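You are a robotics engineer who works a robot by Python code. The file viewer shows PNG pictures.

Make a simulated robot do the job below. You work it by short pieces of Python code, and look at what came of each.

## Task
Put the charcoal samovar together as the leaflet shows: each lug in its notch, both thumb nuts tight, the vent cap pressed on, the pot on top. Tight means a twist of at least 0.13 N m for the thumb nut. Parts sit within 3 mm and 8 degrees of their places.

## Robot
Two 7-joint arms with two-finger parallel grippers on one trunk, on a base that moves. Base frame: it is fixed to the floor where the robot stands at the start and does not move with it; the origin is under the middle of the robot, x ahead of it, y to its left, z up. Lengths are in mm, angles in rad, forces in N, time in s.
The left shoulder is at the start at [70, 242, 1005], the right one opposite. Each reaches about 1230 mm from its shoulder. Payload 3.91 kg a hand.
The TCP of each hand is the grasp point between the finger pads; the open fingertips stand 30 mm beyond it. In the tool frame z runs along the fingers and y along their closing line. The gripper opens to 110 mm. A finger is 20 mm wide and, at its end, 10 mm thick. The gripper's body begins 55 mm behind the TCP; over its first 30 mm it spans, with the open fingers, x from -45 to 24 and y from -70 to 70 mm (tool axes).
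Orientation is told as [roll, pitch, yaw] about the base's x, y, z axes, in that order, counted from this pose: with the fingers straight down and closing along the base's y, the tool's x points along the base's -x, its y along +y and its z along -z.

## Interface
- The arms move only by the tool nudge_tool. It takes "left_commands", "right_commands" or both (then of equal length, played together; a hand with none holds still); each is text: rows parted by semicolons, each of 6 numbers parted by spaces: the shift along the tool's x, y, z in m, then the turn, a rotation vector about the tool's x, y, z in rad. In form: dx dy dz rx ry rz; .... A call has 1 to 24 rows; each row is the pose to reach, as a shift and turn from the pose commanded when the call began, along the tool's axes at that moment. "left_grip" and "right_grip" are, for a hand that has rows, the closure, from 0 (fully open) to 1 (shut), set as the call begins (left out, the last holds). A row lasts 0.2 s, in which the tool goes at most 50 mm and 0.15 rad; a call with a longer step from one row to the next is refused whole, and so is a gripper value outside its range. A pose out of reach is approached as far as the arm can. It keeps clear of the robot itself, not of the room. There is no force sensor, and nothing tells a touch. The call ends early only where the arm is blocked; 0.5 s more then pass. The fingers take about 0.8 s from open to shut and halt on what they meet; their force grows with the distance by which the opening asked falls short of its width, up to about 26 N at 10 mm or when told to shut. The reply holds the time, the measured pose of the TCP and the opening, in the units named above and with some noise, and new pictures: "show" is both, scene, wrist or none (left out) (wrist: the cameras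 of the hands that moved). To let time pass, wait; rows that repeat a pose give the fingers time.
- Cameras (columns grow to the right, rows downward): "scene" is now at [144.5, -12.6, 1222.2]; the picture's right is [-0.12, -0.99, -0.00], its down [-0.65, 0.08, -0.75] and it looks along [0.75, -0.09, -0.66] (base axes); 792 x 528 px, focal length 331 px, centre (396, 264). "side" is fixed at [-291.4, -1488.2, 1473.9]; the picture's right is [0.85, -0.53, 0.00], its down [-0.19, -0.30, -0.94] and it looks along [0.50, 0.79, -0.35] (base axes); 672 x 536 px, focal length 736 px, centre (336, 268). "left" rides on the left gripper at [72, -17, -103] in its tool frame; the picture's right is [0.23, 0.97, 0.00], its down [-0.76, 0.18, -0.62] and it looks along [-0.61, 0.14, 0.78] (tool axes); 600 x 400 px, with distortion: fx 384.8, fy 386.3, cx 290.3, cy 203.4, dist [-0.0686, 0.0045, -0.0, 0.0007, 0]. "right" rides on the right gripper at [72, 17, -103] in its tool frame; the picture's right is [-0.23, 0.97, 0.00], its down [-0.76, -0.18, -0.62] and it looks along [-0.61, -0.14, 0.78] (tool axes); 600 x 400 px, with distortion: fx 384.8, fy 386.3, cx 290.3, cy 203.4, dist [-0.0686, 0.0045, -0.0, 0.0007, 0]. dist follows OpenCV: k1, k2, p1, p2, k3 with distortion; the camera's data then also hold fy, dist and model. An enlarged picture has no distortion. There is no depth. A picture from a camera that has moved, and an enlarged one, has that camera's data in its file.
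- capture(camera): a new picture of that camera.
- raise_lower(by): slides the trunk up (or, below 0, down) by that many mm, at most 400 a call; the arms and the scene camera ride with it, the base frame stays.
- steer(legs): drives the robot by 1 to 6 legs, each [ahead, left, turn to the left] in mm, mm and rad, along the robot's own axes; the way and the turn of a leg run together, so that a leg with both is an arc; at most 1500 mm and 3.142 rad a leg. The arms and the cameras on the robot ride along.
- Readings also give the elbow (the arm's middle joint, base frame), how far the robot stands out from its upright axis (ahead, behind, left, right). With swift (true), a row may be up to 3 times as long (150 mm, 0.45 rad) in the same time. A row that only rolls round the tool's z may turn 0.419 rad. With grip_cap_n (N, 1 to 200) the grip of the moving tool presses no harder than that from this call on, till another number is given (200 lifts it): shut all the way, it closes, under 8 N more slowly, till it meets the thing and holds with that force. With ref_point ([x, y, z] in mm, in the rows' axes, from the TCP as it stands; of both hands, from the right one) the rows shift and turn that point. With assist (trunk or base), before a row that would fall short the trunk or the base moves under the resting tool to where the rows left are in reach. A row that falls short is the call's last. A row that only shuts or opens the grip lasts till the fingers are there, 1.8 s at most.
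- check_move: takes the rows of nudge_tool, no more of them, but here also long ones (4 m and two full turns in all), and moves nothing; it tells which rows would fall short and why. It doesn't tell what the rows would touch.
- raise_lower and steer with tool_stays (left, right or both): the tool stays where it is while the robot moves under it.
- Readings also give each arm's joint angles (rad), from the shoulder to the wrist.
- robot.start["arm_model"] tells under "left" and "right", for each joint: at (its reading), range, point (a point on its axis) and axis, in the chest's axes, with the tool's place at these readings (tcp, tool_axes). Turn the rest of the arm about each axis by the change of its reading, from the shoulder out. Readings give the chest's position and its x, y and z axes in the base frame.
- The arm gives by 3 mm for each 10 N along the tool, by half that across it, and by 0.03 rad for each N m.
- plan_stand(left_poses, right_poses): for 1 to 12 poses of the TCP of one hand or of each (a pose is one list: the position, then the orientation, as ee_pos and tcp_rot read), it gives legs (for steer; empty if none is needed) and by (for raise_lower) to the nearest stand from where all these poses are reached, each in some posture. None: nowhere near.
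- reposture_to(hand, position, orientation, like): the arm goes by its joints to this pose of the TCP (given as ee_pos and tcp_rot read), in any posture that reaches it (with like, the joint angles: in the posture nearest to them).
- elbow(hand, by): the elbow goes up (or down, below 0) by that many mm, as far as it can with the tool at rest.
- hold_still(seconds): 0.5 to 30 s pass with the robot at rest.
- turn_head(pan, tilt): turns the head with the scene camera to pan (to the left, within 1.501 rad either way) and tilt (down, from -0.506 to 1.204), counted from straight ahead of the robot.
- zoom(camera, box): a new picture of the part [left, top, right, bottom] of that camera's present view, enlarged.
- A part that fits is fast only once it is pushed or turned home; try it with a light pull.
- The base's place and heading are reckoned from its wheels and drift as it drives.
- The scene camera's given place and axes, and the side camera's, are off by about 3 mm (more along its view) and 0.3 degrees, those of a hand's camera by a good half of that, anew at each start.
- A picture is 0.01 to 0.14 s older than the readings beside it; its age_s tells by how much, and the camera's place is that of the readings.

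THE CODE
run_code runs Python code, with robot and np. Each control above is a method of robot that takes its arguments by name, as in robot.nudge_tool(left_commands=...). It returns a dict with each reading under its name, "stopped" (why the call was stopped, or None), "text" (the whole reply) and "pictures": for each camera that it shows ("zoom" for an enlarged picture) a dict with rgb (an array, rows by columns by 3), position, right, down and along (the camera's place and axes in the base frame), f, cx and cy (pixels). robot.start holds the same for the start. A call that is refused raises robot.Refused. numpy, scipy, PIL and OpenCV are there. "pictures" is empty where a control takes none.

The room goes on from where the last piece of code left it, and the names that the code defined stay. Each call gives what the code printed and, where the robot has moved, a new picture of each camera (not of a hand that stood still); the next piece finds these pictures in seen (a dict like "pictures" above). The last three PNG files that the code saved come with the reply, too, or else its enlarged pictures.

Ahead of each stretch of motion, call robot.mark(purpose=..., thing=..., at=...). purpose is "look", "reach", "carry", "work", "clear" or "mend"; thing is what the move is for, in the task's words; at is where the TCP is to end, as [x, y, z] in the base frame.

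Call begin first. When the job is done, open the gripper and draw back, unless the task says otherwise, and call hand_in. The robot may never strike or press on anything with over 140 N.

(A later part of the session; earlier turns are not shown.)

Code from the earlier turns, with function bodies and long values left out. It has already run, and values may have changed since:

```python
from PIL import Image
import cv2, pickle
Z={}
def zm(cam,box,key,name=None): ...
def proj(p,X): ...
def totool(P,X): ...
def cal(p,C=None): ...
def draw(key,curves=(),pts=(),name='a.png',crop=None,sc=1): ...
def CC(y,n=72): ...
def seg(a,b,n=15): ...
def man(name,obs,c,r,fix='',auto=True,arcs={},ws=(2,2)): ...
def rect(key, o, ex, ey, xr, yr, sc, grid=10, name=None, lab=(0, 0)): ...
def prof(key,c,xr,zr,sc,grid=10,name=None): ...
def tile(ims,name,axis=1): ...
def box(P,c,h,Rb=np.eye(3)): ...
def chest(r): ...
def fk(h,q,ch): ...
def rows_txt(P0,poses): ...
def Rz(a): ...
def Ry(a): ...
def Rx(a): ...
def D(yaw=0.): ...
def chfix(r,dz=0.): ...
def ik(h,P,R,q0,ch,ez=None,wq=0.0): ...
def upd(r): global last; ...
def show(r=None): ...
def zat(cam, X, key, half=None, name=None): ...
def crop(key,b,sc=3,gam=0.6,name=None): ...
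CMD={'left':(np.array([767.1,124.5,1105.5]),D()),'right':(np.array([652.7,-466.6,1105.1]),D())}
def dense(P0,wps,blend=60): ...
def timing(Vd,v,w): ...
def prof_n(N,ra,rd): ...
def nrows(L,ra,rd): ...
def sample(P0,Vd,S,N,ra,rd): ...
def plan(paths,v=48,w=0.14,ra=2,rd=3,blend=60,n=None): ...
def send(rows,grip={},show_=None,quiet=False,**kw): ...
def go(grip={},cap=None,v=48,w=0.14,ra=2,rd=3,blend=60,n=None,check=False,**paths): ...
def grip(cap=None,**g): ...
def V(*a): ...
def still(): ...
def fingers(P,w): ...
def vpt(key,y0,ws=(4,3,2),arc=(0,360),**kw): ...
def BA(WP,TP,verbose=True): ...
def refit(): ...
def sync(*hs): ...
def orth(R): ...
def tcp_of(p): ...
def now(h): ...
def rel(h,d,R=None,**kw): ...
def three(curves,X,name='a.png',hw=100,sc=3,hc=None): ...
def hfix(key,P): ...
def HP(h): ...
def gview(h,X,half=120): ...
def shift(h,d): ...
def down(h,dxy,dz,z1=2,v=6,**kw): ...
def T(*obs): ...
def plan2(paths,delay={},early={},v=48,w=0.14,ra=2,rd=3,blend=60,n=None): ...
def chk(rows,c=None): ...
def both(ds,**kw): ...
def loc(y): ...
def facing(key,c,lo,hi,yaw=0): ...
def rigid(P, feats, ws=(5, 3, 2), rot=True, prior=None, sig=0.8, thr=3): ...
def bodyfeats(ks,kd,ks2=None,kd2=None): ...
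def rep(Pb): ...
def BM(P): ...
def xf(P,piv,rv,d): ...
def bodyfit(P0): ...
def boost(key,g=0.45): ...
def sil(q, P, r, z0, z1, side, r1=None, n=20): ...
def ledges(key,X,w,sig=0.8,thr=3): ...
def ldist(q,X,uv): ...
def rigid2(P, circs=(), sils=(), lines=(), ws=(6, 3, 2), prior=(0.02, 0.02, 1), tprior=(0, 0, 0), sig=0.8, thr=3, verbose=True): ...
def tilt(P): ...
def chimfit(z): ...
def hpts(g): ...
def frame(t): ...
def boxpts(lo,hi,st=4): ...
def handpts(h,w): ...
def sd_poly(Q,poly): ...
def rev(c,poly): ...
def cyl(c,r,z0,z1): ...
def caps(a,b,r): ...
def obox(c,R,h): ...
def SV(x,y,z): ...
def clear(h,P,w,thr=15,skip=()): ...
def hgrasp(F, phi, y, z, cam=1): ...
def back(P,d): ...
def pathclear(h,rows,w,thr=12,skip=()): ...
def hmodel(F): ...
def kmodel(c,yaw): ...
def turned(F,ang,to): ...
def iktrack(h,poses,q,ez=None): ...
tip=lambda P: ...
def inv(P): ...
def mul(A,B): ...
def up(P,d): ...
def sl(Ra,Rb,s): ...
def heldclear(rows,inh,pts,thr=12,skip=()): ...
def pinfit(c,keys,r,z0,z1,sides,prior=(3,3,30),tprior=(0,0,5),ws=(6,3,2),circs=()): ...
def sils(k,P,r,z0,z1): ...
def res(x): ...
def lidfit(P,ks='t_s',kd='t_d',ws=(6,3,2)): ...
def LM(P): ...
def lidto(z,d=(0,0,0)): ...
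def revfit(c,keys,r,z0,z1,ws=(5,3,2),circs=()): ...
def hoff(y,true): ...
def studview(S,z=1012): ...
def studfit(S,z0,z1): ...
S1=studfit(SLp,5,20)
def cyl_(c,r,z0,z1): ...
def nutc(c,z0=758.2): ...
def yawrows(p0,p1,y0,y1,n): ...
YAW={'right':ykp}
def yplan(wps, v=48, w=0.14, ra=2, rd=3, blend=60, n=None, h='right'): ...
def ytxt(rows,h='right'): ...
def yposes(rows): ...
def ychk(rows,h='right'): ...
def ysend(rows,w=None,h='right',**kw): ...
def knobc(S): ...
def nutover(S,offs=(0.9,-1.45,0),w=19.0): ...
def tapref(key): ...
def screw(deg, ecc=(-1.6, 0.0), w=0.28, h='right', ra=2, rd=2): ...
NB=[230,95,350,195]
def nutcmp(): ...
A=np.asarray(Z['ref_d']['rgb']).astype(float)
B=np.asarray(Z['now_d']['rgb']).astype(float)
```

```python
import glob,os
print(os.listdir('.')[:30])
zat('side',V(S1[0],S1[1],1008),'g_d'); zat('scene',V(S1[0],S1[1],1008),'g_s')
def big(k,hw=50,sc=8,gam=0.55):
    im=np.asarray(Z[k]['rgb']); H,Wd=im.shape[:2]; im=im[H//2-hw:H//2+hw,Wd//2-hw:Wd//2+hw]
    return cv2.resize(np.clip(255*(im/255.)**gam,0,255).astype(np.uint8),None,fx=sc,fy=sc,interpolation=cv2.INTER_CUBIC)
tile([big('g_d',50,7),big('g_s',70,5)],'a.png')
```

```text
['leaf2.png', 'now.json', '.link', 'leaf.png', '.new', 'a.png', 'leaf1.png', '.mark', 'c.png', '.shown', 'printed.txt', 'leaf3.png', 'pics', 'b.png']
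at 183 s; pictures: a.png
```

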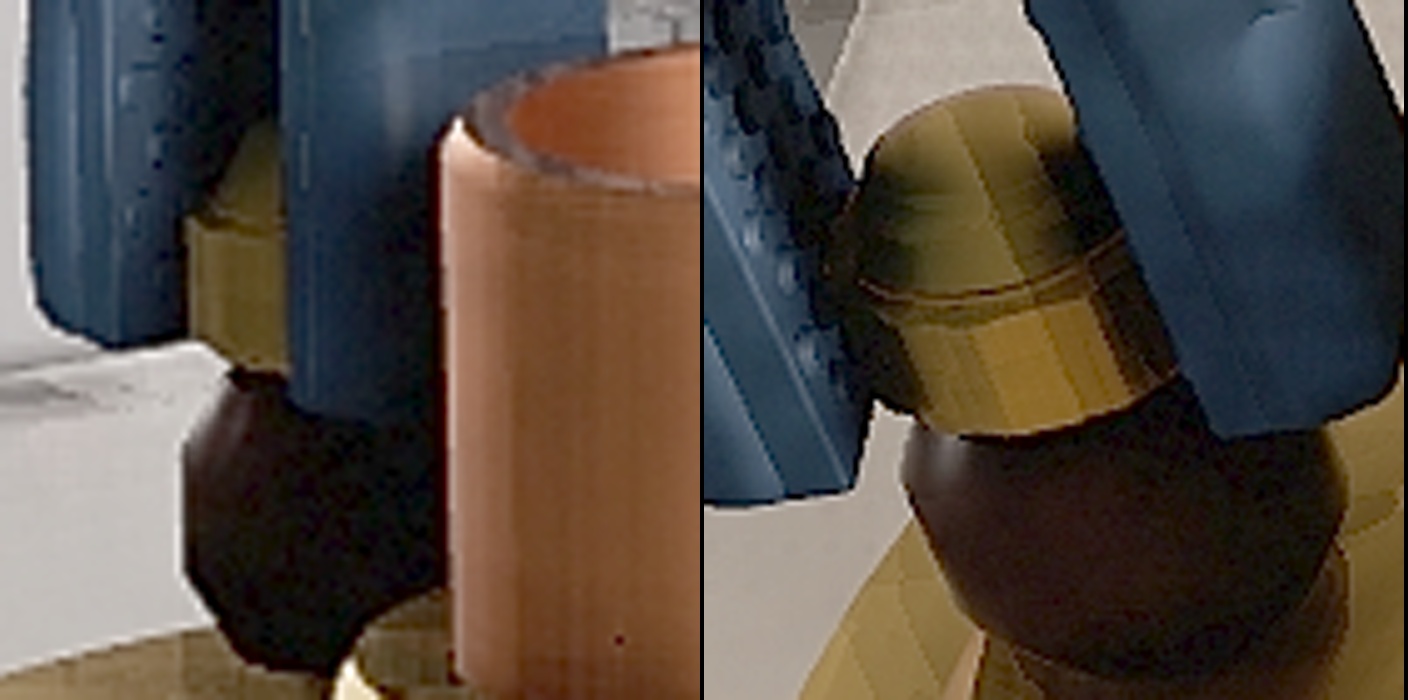

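```python
fs=sorted(glob.glob('pics/*_zoom.png'),key=lambda s:int(os.path.basename(s).split('_')[0]))
for f in fs[-42:]: print(f,Image.open(f).size,end=' | ')
```

```text
pics/618_zoom.png (792, 528) | pics/620_zoom.png (672, 536) | pics/627_zoom.png (600, 396) | pics/629_zoom.png (792, 528) | pics/631_zoom.png (672, 536) | pics/636_zoom.png (600, 396) | pics/638_zoom.png (792, 528) | pics/640_zoom.png (672, 536) | pics/645_zoom.png (600, 396) | pics/647_zoom.png (792, 528) | pics/649_zoom.png (672, 536) | pics/653_zoom.png (600, 396) | pics/655_zoom.png (792, 528) | pics/657_zoom.png (672, 536) | pics/661_zoom.png (600, 396) | pics/663_zoom.png (792, 528) | pics/665_zoom.png (672, 536) | pics/667_zoom.png (600, 396) | pics/669_zoom.png (672, 536) | pics/671_zoom.png (600, 396) | pics/673_zoom.png (672, 536) | pics/675_zoom.png (600, 396) | pics/677_zoom.png (792, 528) | pics/679_zoom.png (672, 536) | pics/682_zoom.png (600, 396) | pics/684_zoom.png (672, 536) | pics/686_zoom.png (600, 396) | pics/688_zoom.png (792, 528) | pics/690_zoom.png (672, 536) | pics/695_zoom.png (600, 396) | pics/697_zoom.png (600, 396) | pics/699_zoom.png (600, 396) | pics/701_zoom.png (792, 528) | pics/703_zoom.png (672, 536) | pics/706_zoom.png (600, 396) | pics/708_zoom.png (672, 536) | pics/711_zoom.png (600, 396) | pics/713_zoom.png (600, 396) | pics/715_zoom.png (792, 528) | pics/717_zoom.png (672, 536) | pics/720_zoom.png (672, 536) | pics/722_zoom.png (792, 528) |
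at 183 s; pictures: none, as the robot has not moved
```

```python
def big2(f,cx=336,cy=280,hw=36,sc=8,gam=0.5):
    im=np.asarray(Image.open(f).convert('RGB'))[cy-hw:cy+hw,cx-hw:cx+hw-20]
    im=cv2.resize(np.clip(255*(im/255.)**gam,0,255).astype(np.uint8),None,fx=sc,fy=sc,interpolation=cv2.INTER_CUBIC)
    for y in range(0,im.shape[0],40): im[y,::6]=(255,0,0)
    return im
tile([big2('pics/%d_zoom.png'%n) for n in (665,679,690,717)],'a.png')
```

```text
at 183 s; pictures: a.png
```

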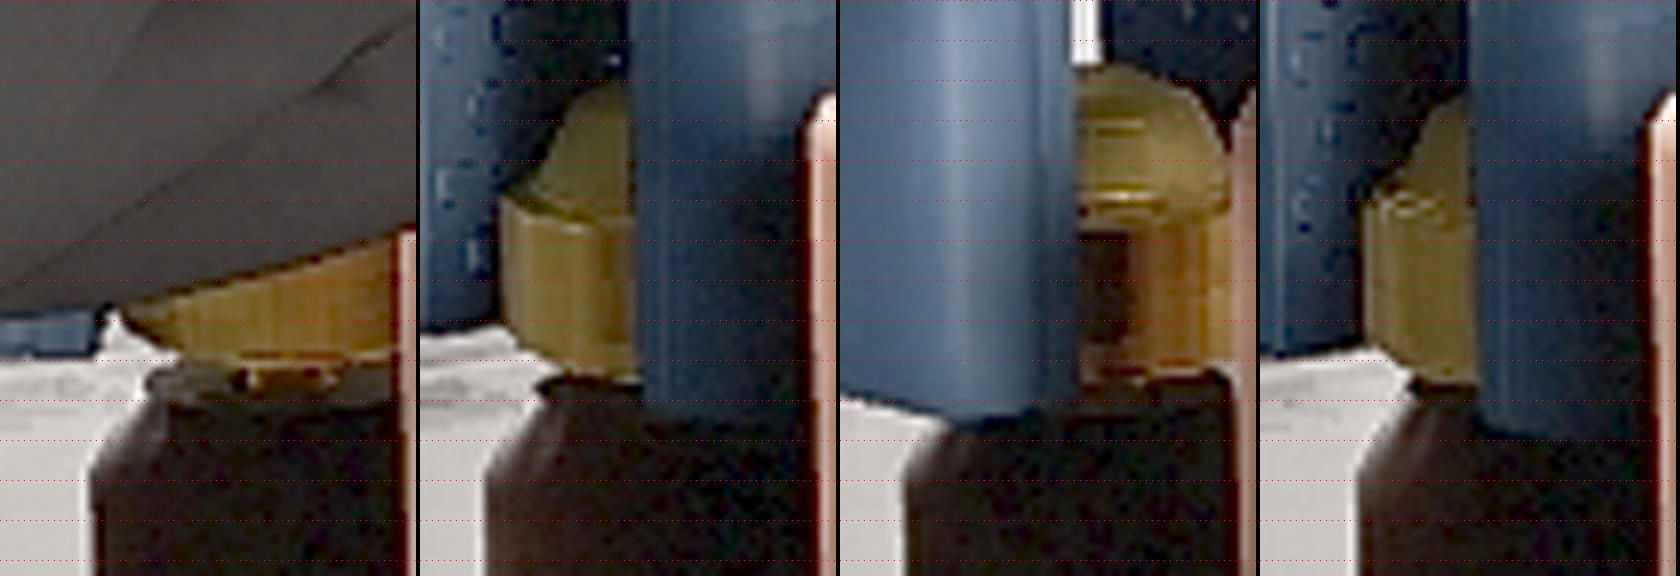

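```python
def ld(n): return np.asarray(Image.open('pics/%d_zoom.png'%n).convert('RGB'))
def pshift(A,B,box,rng=10):
    x0,y0,x1,y1=box; g=lambda im: cv2.resize(cv2.cvtColor(im,cv2.COLOR_RGB2GRAY).astype(np.float32)**0.6,None,fx=4,fy=4,interpolation=cv2.INTER_CUBIC)
    a=g(A[y0:y1,x0:x1]); b=g(B[y0-rng:y1+rng,x0-rng:x1+rng]); m=cv2.matchTemplate(b,a,cv2.TM_CCOEFF_NORMED); _,mx,_,l=cv2.minMaxLoc(m)
    return np.array(l)/4-rng,round(mx,3)
A,B=ld(677),ld(715)
for nm,box in dict(nutdome=(368,226,400,252),nutband=(372,262,415,305),deckedge=(360,330,430,420),collar=(505,300,600,400),vent=(590,395,640,455),chim=(510,140,620,240)).items(): print(nm,pshift(A,B,box))
tile([A,B],'a.png',0)
q=cal(Z['t_s']); p0=proj(q,V(S1[0],S1[1],1012))[0]
for d in np.eye(3): print(proj(q,V(S1[0],S1[1],1012)+d)[0]-p0)
A,B=ld(679),ld(717)
for nm,box in dict(nut=(308,256,324,296),knob=(304,296,330,330),deck=(290,335,340,400),collar=(325,325,420,380),vent=(290,348,320,384)).items(): print('side',nm,pshift(A,B,box,6))
q=cal(Z['t_d']); p0=proj(q,V(S1[0],S1[1],1012))[0]
for d in np.eye(3): print(proj(q,V(S1[0],S1[1],1012)+d)[0]-p0)
```

```text
nutdome (array([2.75, 1.75]), 0.958)
nutband (array([4.25, 1.  ]), 0.893)
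deckedge (array([1.75, 1.25]), 0.959)
collar (array([1.5, 2. ]), 0.991)
vent (array([-2.5,  3. ]), 0.988)
chim (array([2.  , 2.25]), 0.995)
[ 0.991 -2.207]
[-3.62   0.218]
[-1.186 -2.682]
side nut (array([2.75, 1.25]), 0.879)
side knob (array([ 4.  , -0.75]), 0.993)
side deck (array([-0.25, -0.25]), 0.936)
side collar (array([0., 0.]), 0.996)
side vent (array([-1.25, -0.5 ]), 0.972)
[ 1.958 -0.265]
[-1.038 -0.437]
[-0.053 -2.17 ]
at 183 s; pictures: a.png
```

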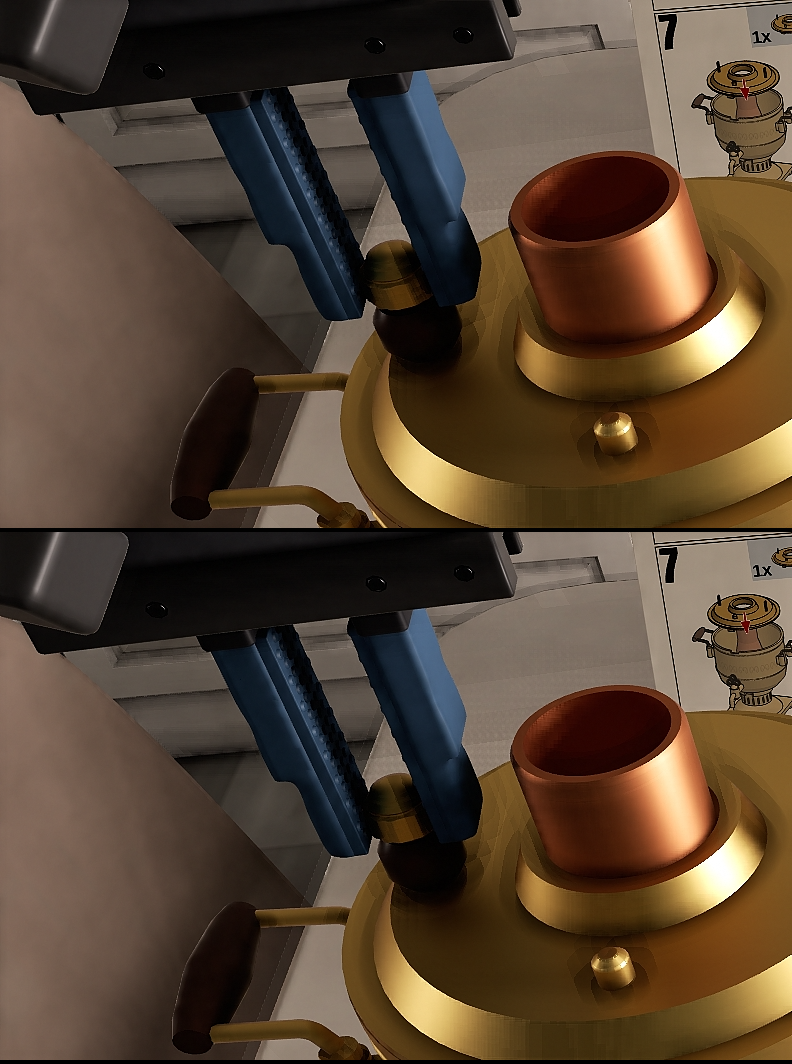

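```python
Z['nut_a']=Z['nut_b']
screw(82,w=0.25)
zm('right',NB,'nut_b'); nutcmp()
zat('side',V(S1[0],S1[1],1008),'g_d'); zat('scene',V(S1[0],S1[1],1008),'g_s')
tile([big('g_d',50,7),big('g_s',70,5)],'a.png')
```

```text
right rows 8 yaw -74.0 pos [ 615.8  249.1 1037.1] err [ 0.3 -1.3 -2.2] rot err [-0.     0.004 -0.001] w 17.5 q [ 2.18 -0.02 -2.05  1.74  2.16 -1.06  2.75]
at 185 s; pictures: scene, right, side, b.png, a.png
```

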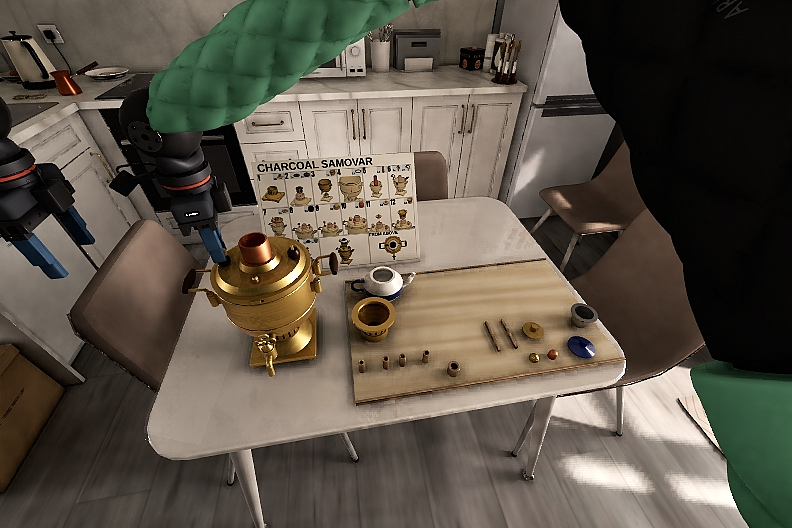

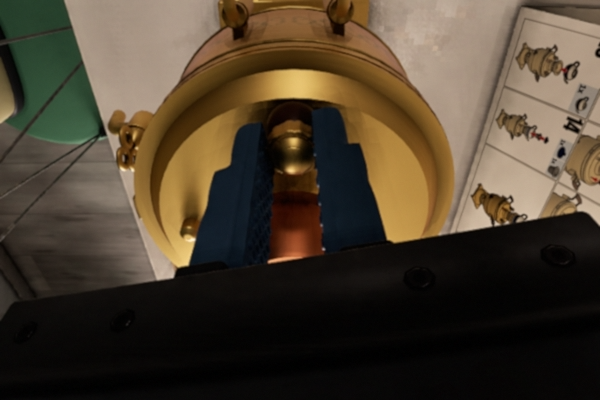

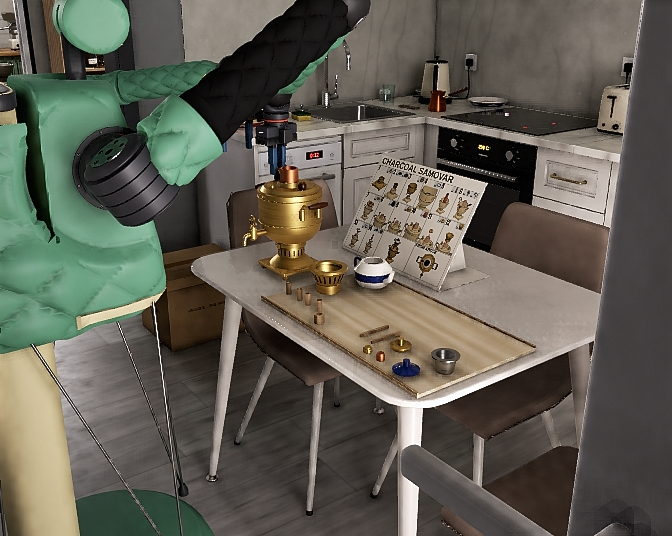

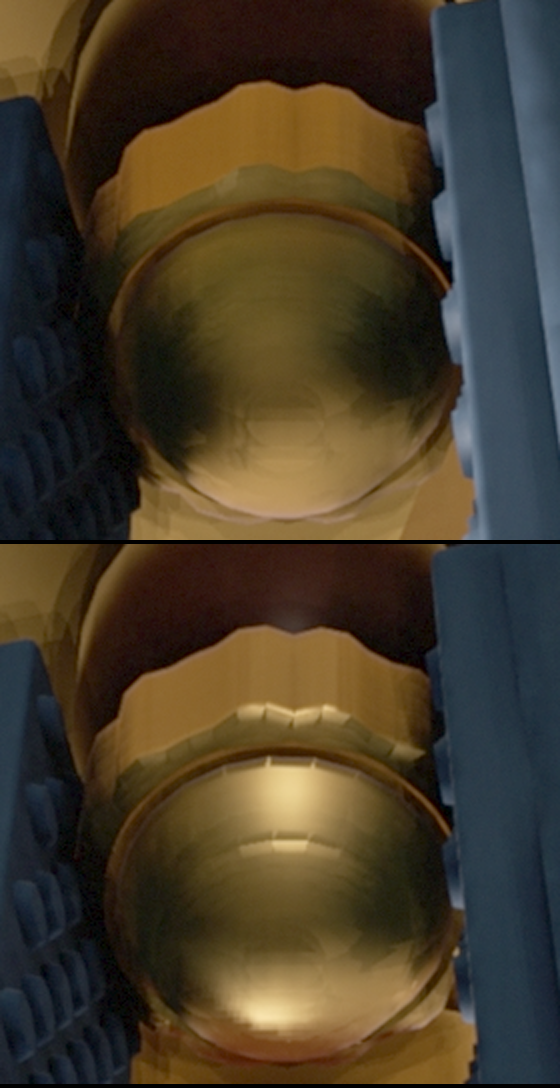

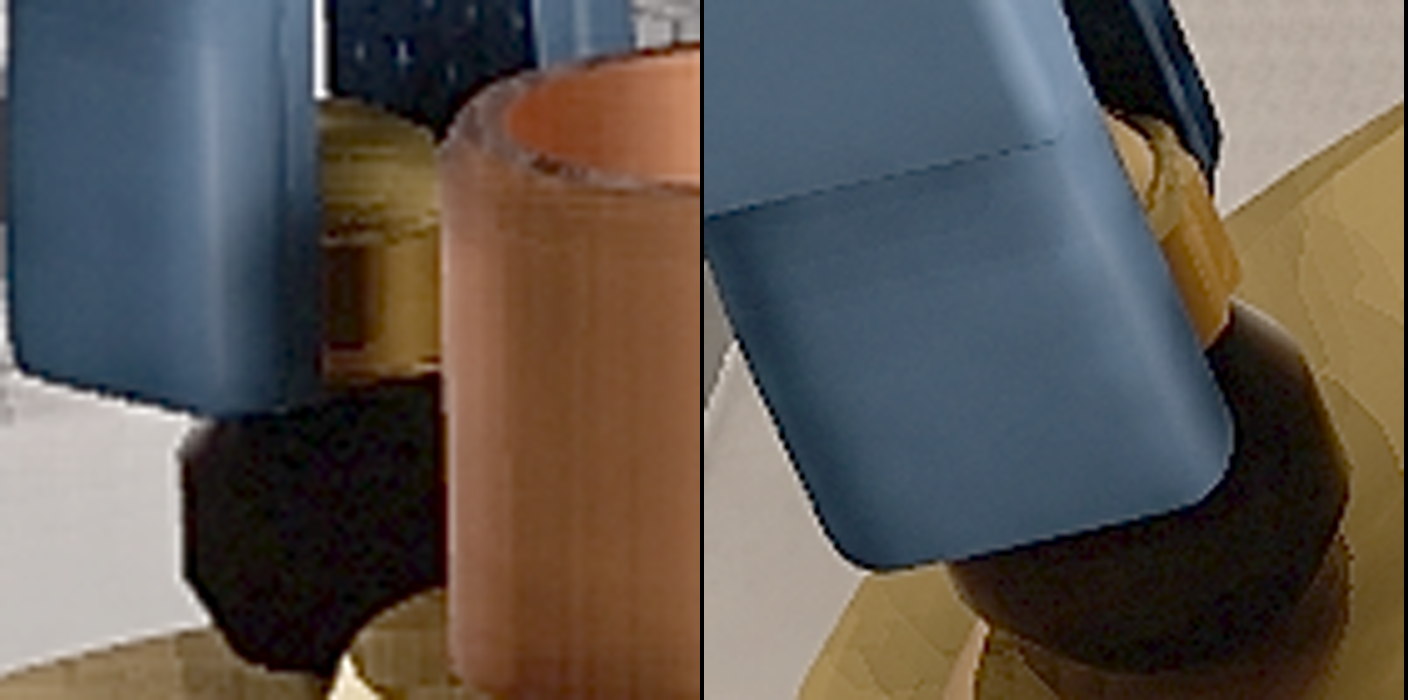

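```python
grip(right=28)
zat('side',V(S1[0],S1[1],1008),'g_d'); zat('scene',V(S1[0],S1[1],1008),'g_s')
tile([big('g_d',50,7),big('g_s',70,5)],'a.png')
screw(-312,w=0.4)
grip(right=0)
zm('right',NB,'nut_a')
screw(147,w=0.25)
zm('right',NB,'nut_b'); nutcmp()
```

```text
right rows 1 pos [ 615.2  248.4 1037.7] err [-0.3 -2.  -1.6] rot err [-0.     0.004 -0.003] w 28.0 q [ 2.18 -0.02 -2.05  1.74  2.17 -1.06  2.75] el [526.0, -200.0, 1455.5]
right rows 16 yaw 238.0 pos [ 616.5  248.2 1036.4] err [-0.3 -2.  -2.9] rot err [-0.003  0.005  0.003] w 28.0 q [ 1.72  0.1  -1.59  1.74  1.72 -1.54 -2.51]
right rows 1 pos [ 616.4  248.4 1036.7] err [-0.4 -1.8 -2.6] rot err [-0.004  0.     0.001] w 17.6 q [ 1.73  0.09 -1.59  1.74  1.71 -1.54 -2.51] el [605.5, -255.8, 1248.2]
right rows 12 yaw 91.0 pos [ 615.8  245.4 1036.7] err [-0.2 -1.8 -2.6] rot err [ 0.001  0.    -0.006] w 17.7 q [ 1.87  0.09 -1.74  1.75  1.84 -1.38  0.03]
at 193 s; pictures: scene, right, side, a.png, b.png
```

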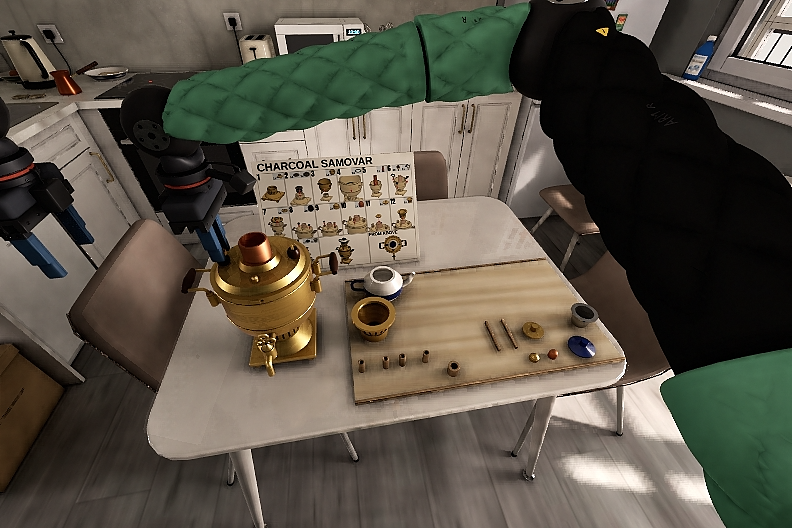

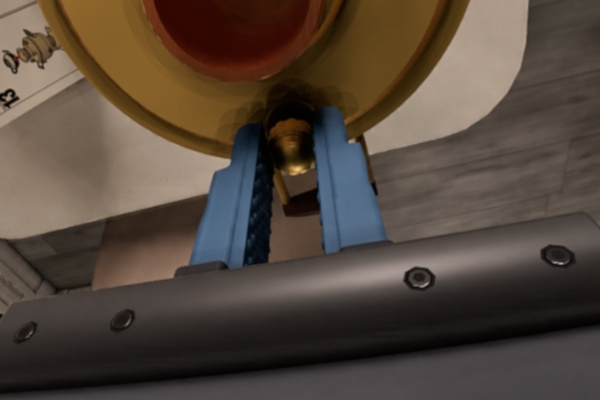

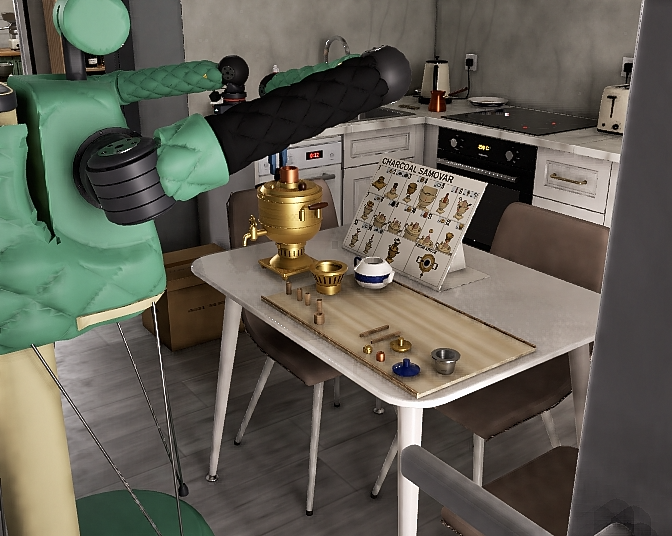

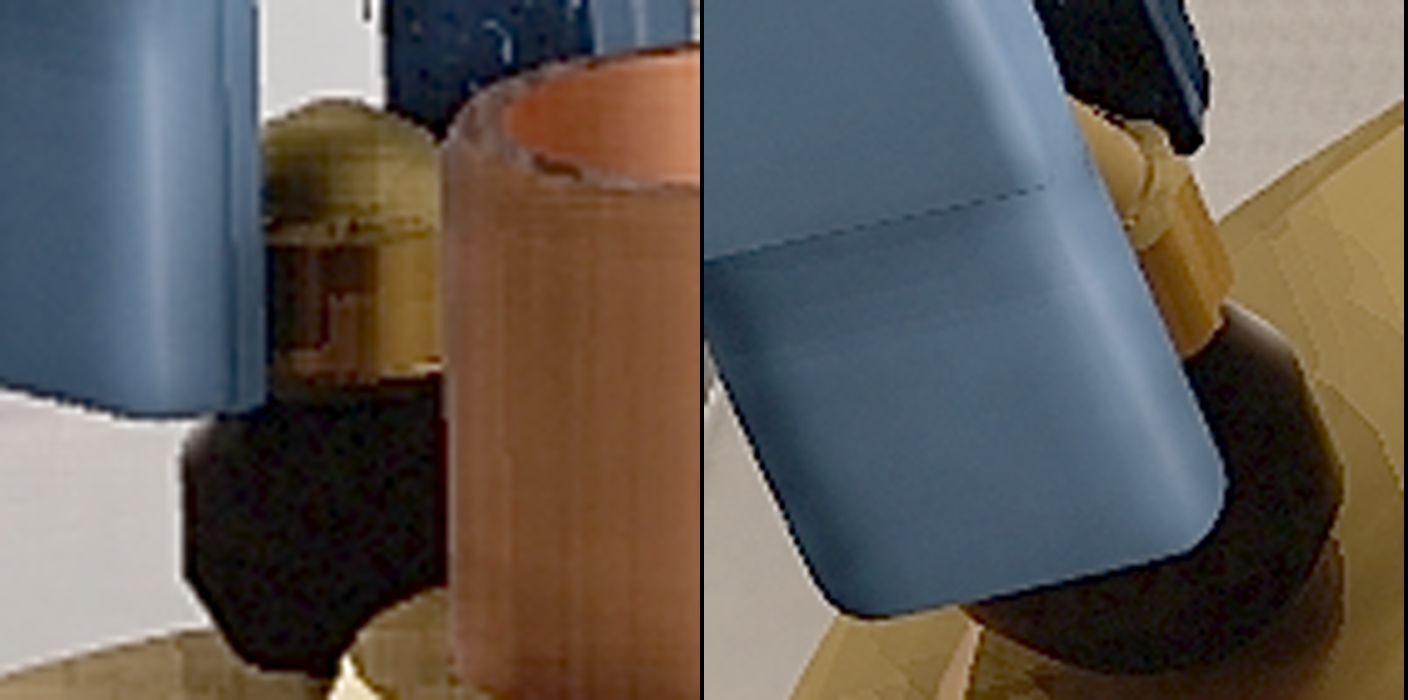

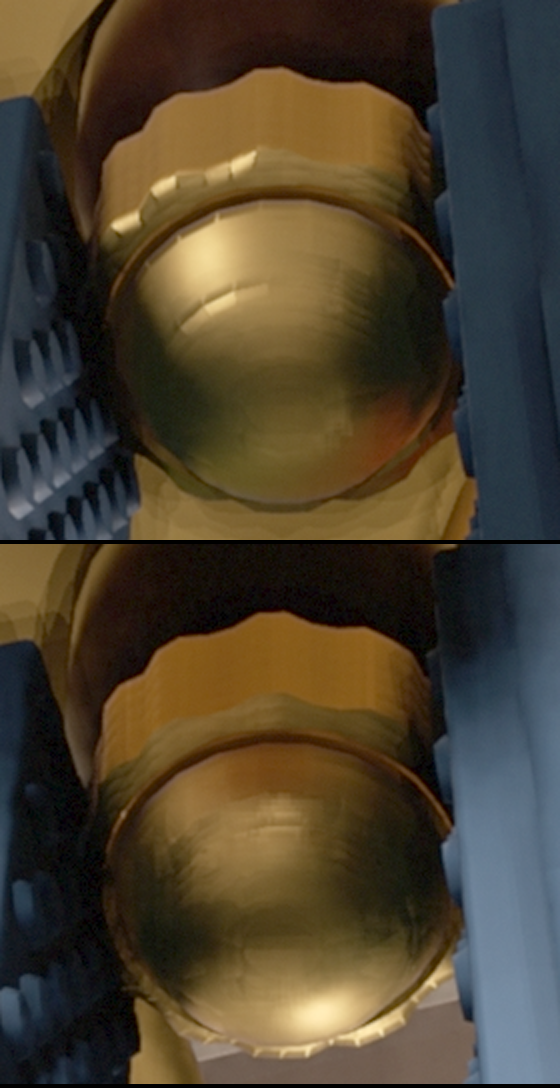

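```python
Z['nut_a']=Z['nut_b']
screw(83,w=0.25)
zm('right',NB,'nut_b'); nutcmp()
zat('side',V(S1[0],S1[1],1018),'t_d'); zat('scene',V(S1[0],S1[1],1018),'t_s')
A,B=ld(715),np.asarray(Z['t_s']['rgb'])
for nm,box in dict(nutdome=(368,226,400,252),nutband=(372,262,415,305),deckedge=(360,330,430,420),collar=(505,300,600,400),vent=(590,395,640,455),chim=(510,140,620,240)).items(): print(nm,pshift(A,B,box))
A,B=ld(717),np.asarray(Z['t_d']['rgb'])
for nm,box in dict(nut=(310,256,324,296),knob=(304,296,330,330),deck=(290,335,340,400),collar=(325,325,420,380),vent=(290,348,320,384)).items(): print('side',nm,pshift(A,B,box,6))
Image.fromarray(B).save('c.png')
tile([big2('pics/%d_zoom.png'%n) for n in (679,717)]+[big2('c.png')],'a.png'); os.remove('c.png')
```

```text
right rows 8 yaw 8.0 pos [ 614.   246.8 1037.9] err [-0.4 -1.8 -1.4] rot err [ 0.004  0.001 -0.005] w 17.7 q [ 2.    0.06 -1.87  1.75  1.96 -1.24  1.43]
nutdome (array([0., 1.]), 0.981)
nutband (array([0.5 , 0.75]), 0.92)
deckedge (array([-0.75, -1.25]), 0.996)
collar (array([-0.5, -1. ]), 0.994)
vent (array([ 0.25, -1.  ]), 0.99)
chim (array([-0.5 , -1.25]), 0.995)
side nut (array([-1.  ,  0.75]), 0.928)
side knob (array([-0.75,  0.  ]), 0.996)
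side deck (array([-0.5 ,  0.25]), 0.984)
side collar (array([-0.5,  0. ]), 0.994)
side vent (array([-0.25,  0.25]), 0.988)
at 195 s; pictures: scene, right, side, b.png, a.png
```

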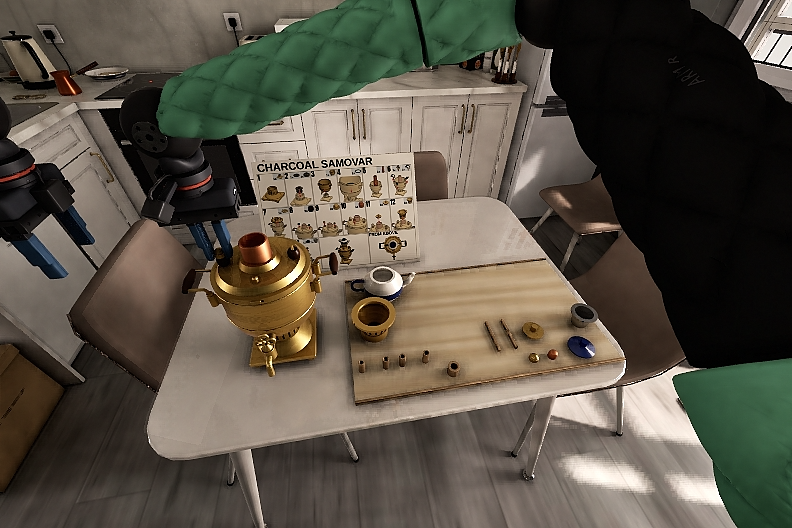

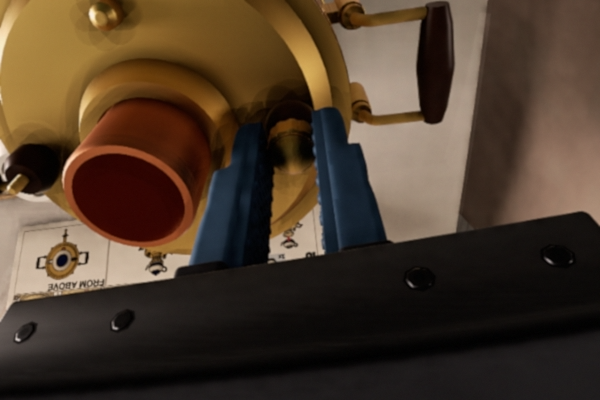

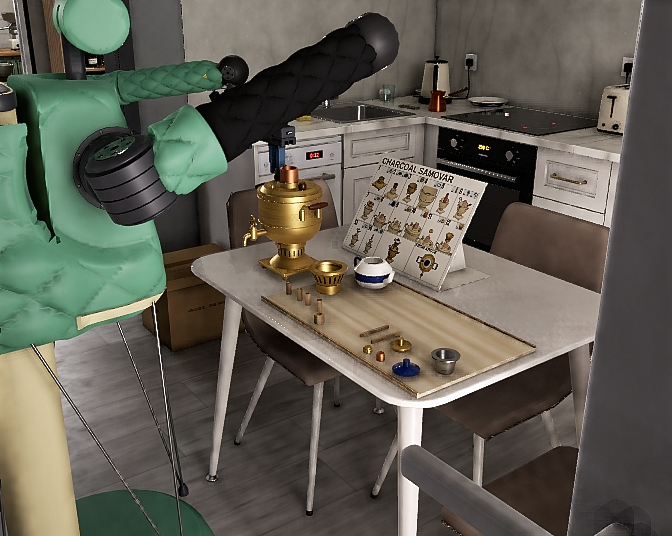

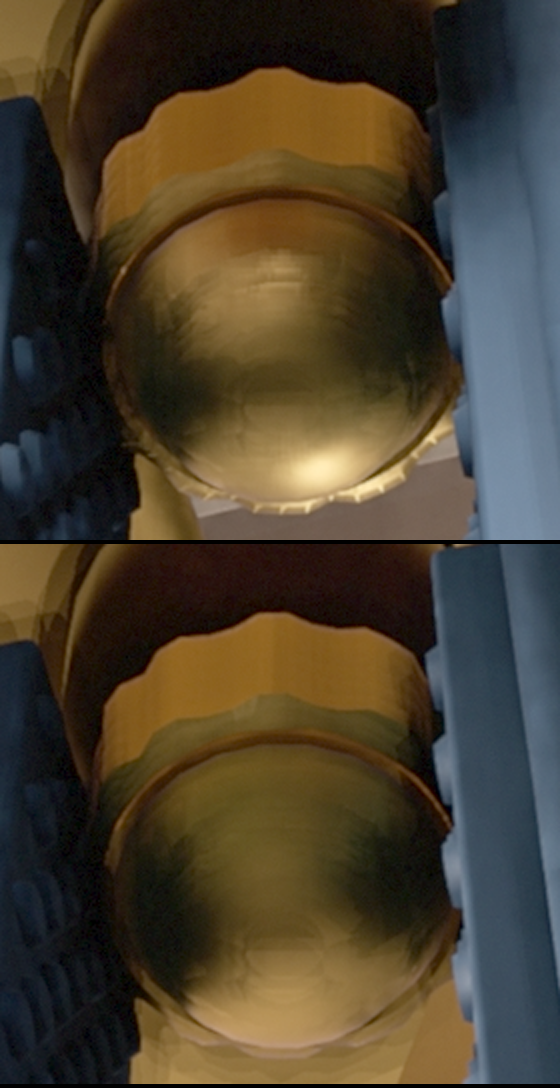

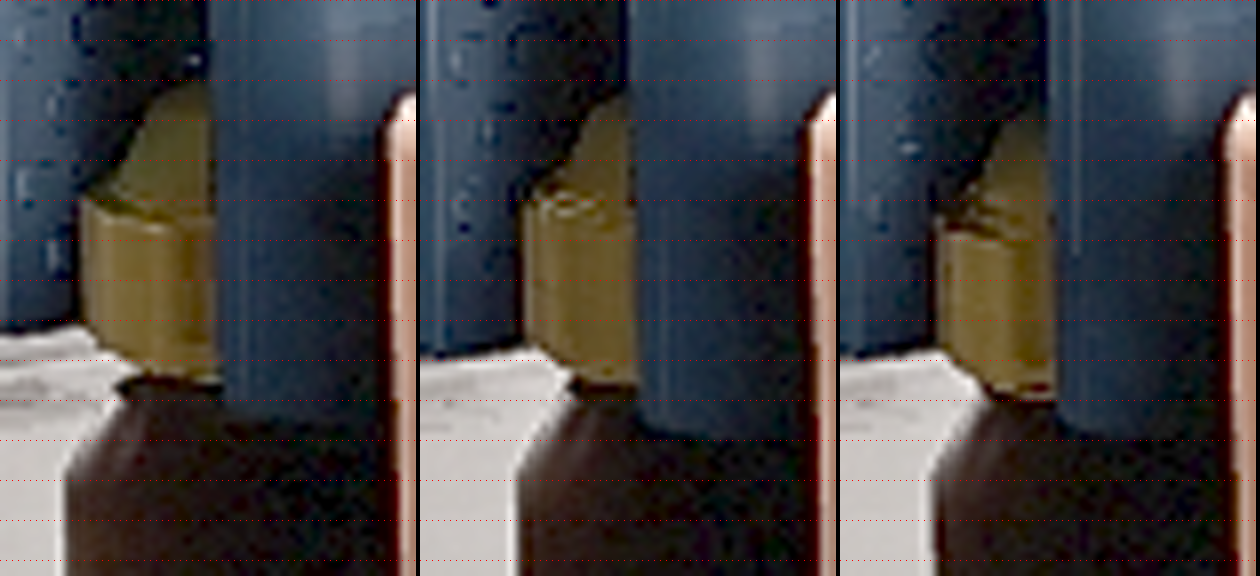

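```python
Z['nut_a']=Z['nut_b']
screw(82,w=0.22)
zm('right',NB,'nut_b'); nutcmp()
zat('side',SV(0,0,870),'now_d',90)
A=np.asarray(Z['ref_d']['rgb']).astype(float);B=np.asarray(Z['now_d']['rgb']).astype(float)
tile([np.asarray(Z['now_d']['rgb']),np.clip(np.abs(A-B)*3,0,255).astype(np.uint8)],'a.png')
```

```text
right rows 9 yaw -74.0 pos [ 615.8  249.4 1037. ] err [ 0.3 -1.  -2.3] rot err [0.002 0.002 0.004] w 17.7 q [ 2.17 -0.01 -2.04  1.74  2.15 -1.07  2.75]
at 197 s; pictures: scene, right, side, b.png, a.png
```

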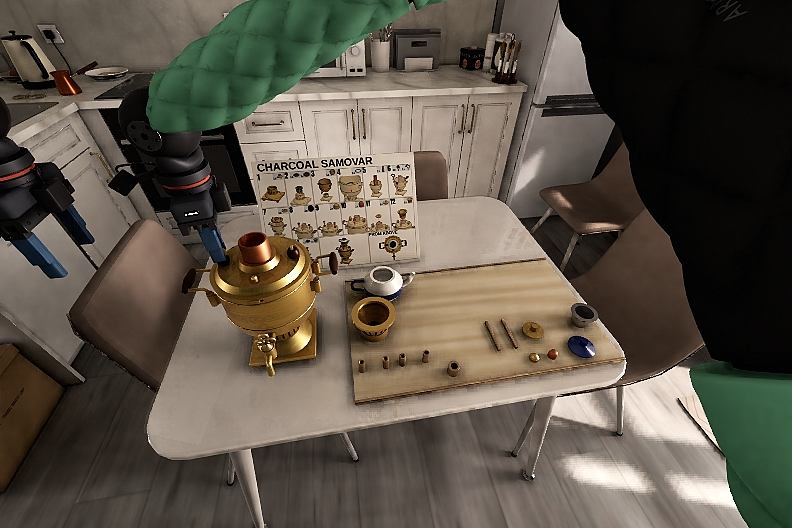

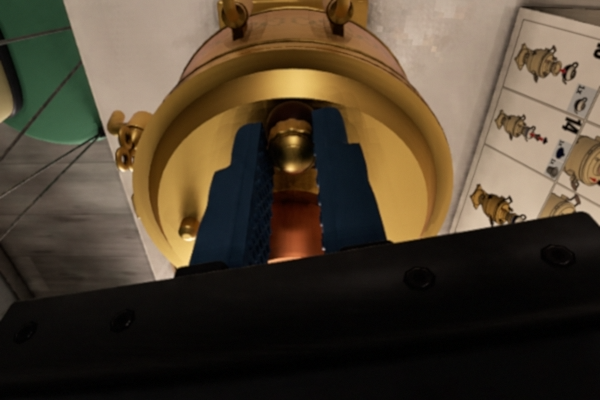

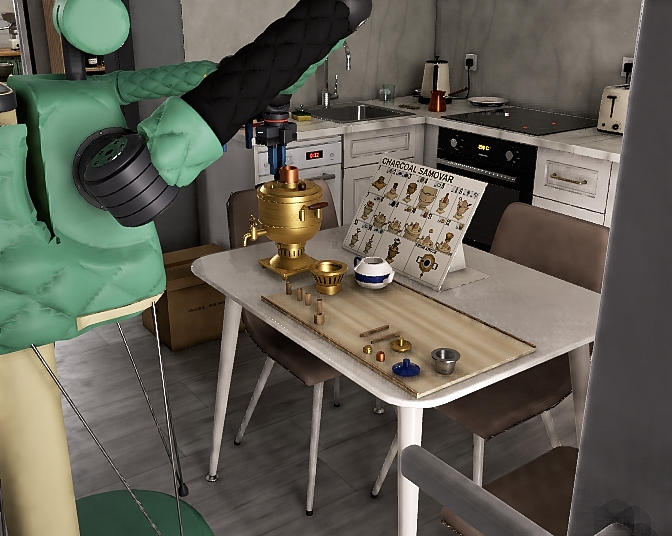

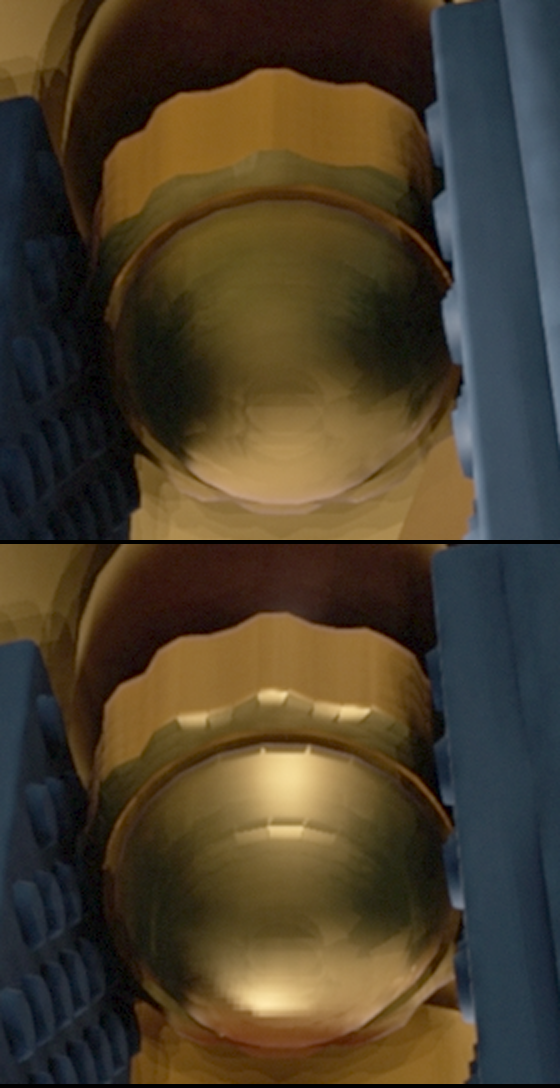

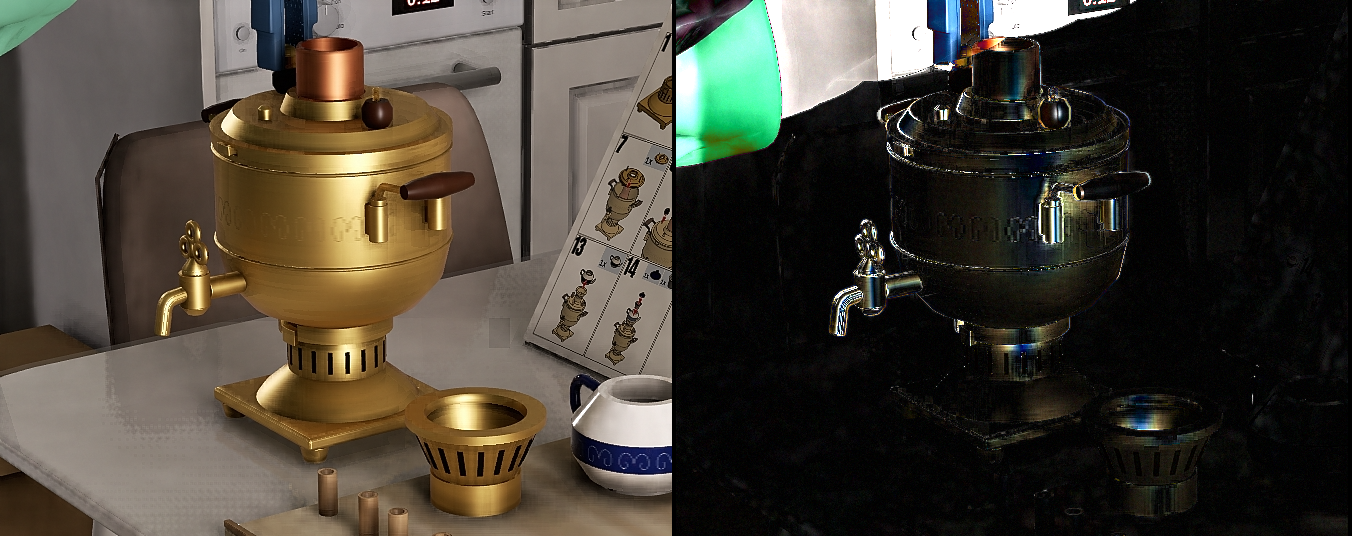

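```python
ysend([(CMD['right'][0]+[0,0,-0.8],YAW['right'])],w=28)
screw(-312,w=0.4)
grip(right=0)
zm('right',NB,'nut_a')
screw(120,w=0.25)
zm('right',NB,'nut_b'); nutcmp()
zat('side',SV(0,0,870),'now_d',90)
def dview():
    A=np.asarray(Z['ref_d']['rgb']).astype(float);B=np.asarray(Z['now_d']['rgb']).astype(float)
    tile([np.asarray(Z['now_d']['rgb']),np.clip(np.abs(A-B)*3,0,255).astype(np.uint8)],'a.png')
dview()
```

```text
right rows 1 yaw -74.0 pos [ 615.6  248.9 1037. ] err [ 0.1 -1.5 -1.5] rot err [-0.001  0.002  0.004] w 27.5 q [ 2.17 -0.01 -2.04  1.74  2.15 -1.07  2.75]
right rows 16 yaw 238.0 pos [ 616.6  248.4 1036.5] err [-0.2 -1.8 -2. ] rot err [-0.007  0.004  0.005] w 27.5 q [ 1.73  0.09 -1.59  1.74  1.72 -1.54 -2.52]
right rows 1 pos [ 617.1  248.1 1036.8] err [ 0.3 -2.1 -1.7] rot err [-0.001  0.004 -0.001] w 17.8 q [ 1.72  0.1  -1.59  1.74  1.72 -1.54 -2.51] el [606.6, -255.5, 1242.8]
right rows 11 yaw 118.0 pos [ 616.9  246.7 1036.2] err [ 0.2 -0.7 -2.3] rot err [ 0.006 -0.    -0.001] w 17.8 q [ 1.83  0.1  -1.7   1.75  1.8  -1.42 -0.44]
at 205 s; pictures: scene, right, side, b.png, a.png
```

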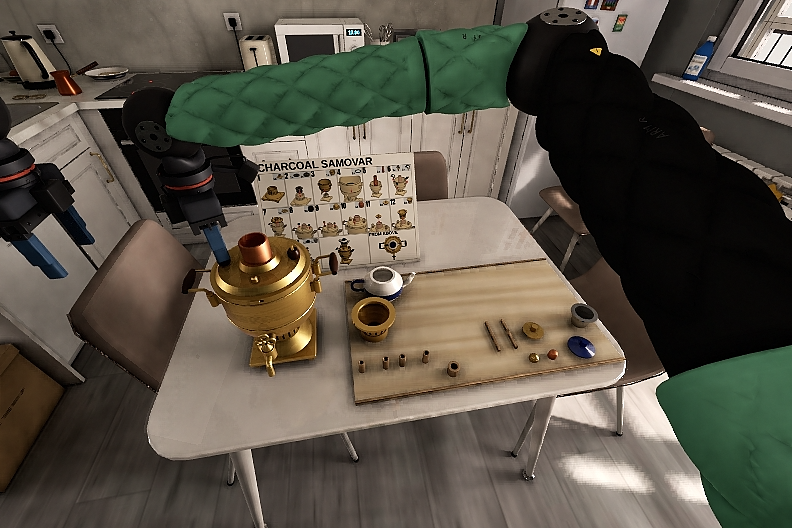

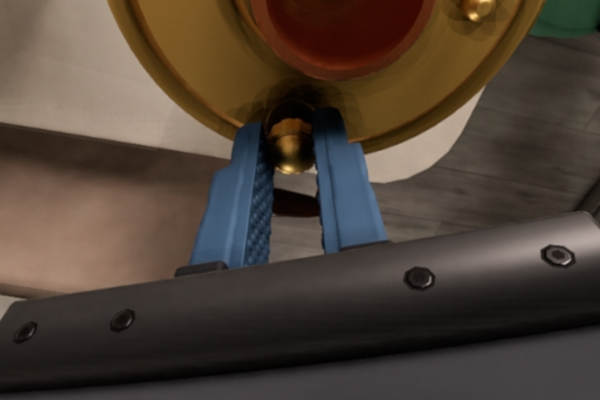

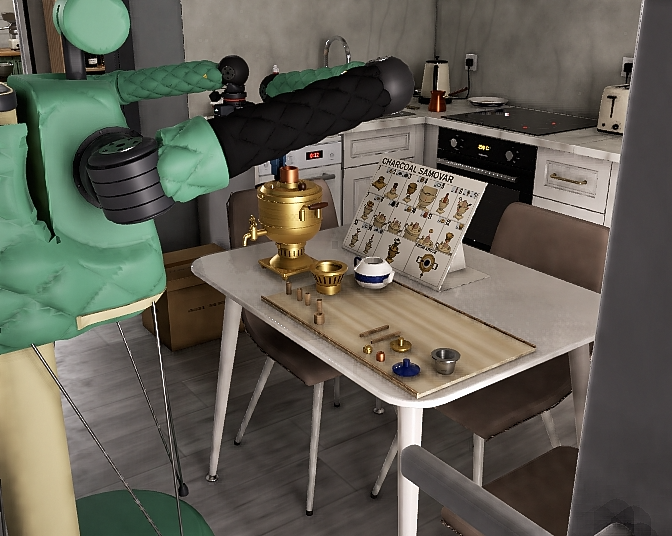

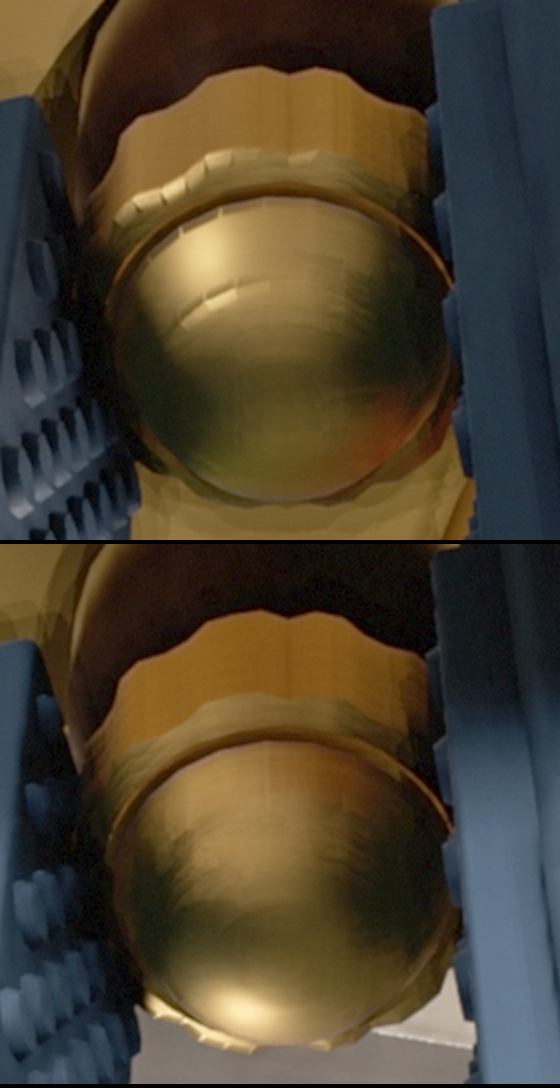

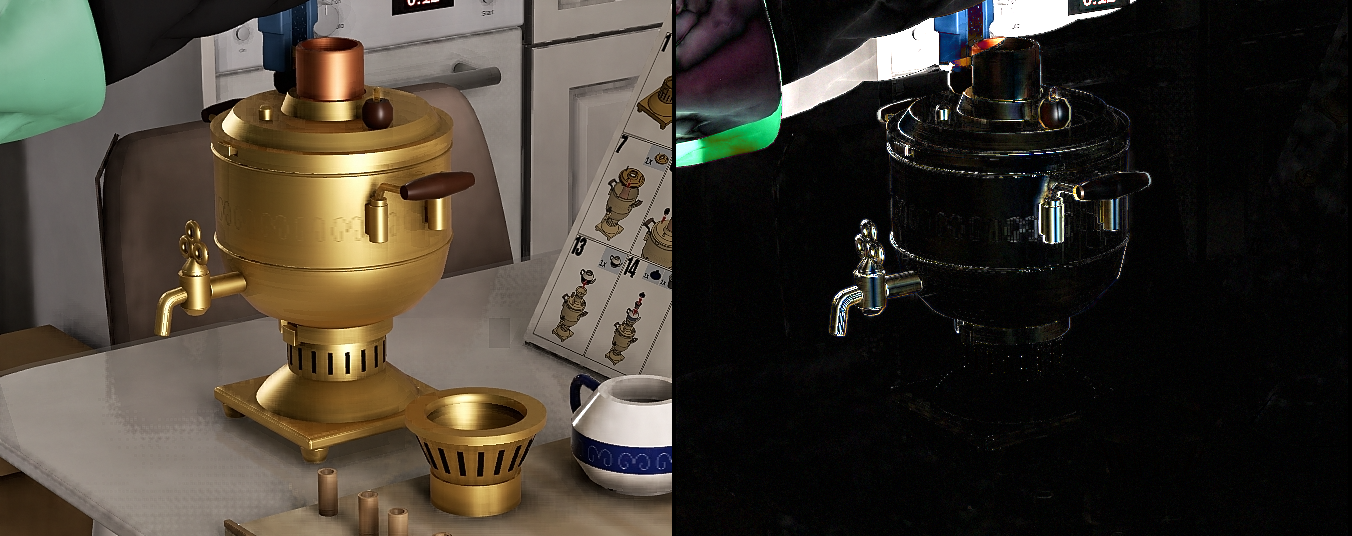

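```python
Z['nut_a']=Z['nut_b']; Z['p_s']=Z['t_s']; Z['p_d']=Z['t_d']
screw(110,w=0.22)
zm('right',NB,'nut_b'); nutcmp()
def descent():
    zat('side',V(S1[0],S1[1],1018),'t_d'); zat('scene',V(S1[0],S1[1],1018),'t_s')
    A,B=np.asarray(Z['p_s']['rgb']),np.asarray(Z['t_s']['rgb'])
    for nm,box in dict(nutdome=(368,226,400,252),nutband=(372,262,415,305),deckedge=(360,330,430,420),collar=(505,300,600,400),vent=(590,395,640,455),chim=(510,140,620,240)).items(): print(nm,pshift(A,B,box))
    A,B=np.asarray(Z['p_d']['rgb']),np.asarray(Z['t_d']['rgb'])
    for nm,box in dict(nut=(310,256,324,296),knob=(304,296,330,330),deck=(290,335,340,400),collar=(325,325,420,380),vent=(290,348,320,384)).items(): print('side',nm,pshift(A,B,box,6))
    Image.fromarray(B).save('c.png'); Image.fromarray(A).save('d.png')
    tile([big2('pics/%d_zoom.png'%n) for n in (679,717)]+[big2('d.png'),big2('c.png')],'a.png'); os.remove('c.png'); os.remove('d.png')
descent()
```

```text
right rows 11 yaw 8.0 pos [ 615.7  245.3 1036.2] err [ 1.3 -3.3 -2.3] rot err [ 0.001  0.003 -0.004] w 17.8 q [ 1.99  0.06 -1.86  1.75  1.95 -1.25  1.44]
nutdome (array([0.  , 0.25]), 0.986)
nutband (array([0.  , 0.25]), 0.925)
deckedge (array([-1., -1.]), 0.991)
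collar (array([-1. , -0.5]), 0.993)
vent (array([-2.75, -0.25]), 0.99)
chim (array([-0.75, -0.75]), 0.995)
side nut (array([0.25, 1.  ]), 0.965)
side knob (array([ 0.5 , -0.25]), 0.995)
side deck (array([-0.5 , -0.25]), 0.969)
side collar (array([-0.25,  0.  ]), 0.989)
side vent (array([-1.  , -0.25]), 0.975)
at 207 s; pictures: scene, right, side, b.png, a.png
```

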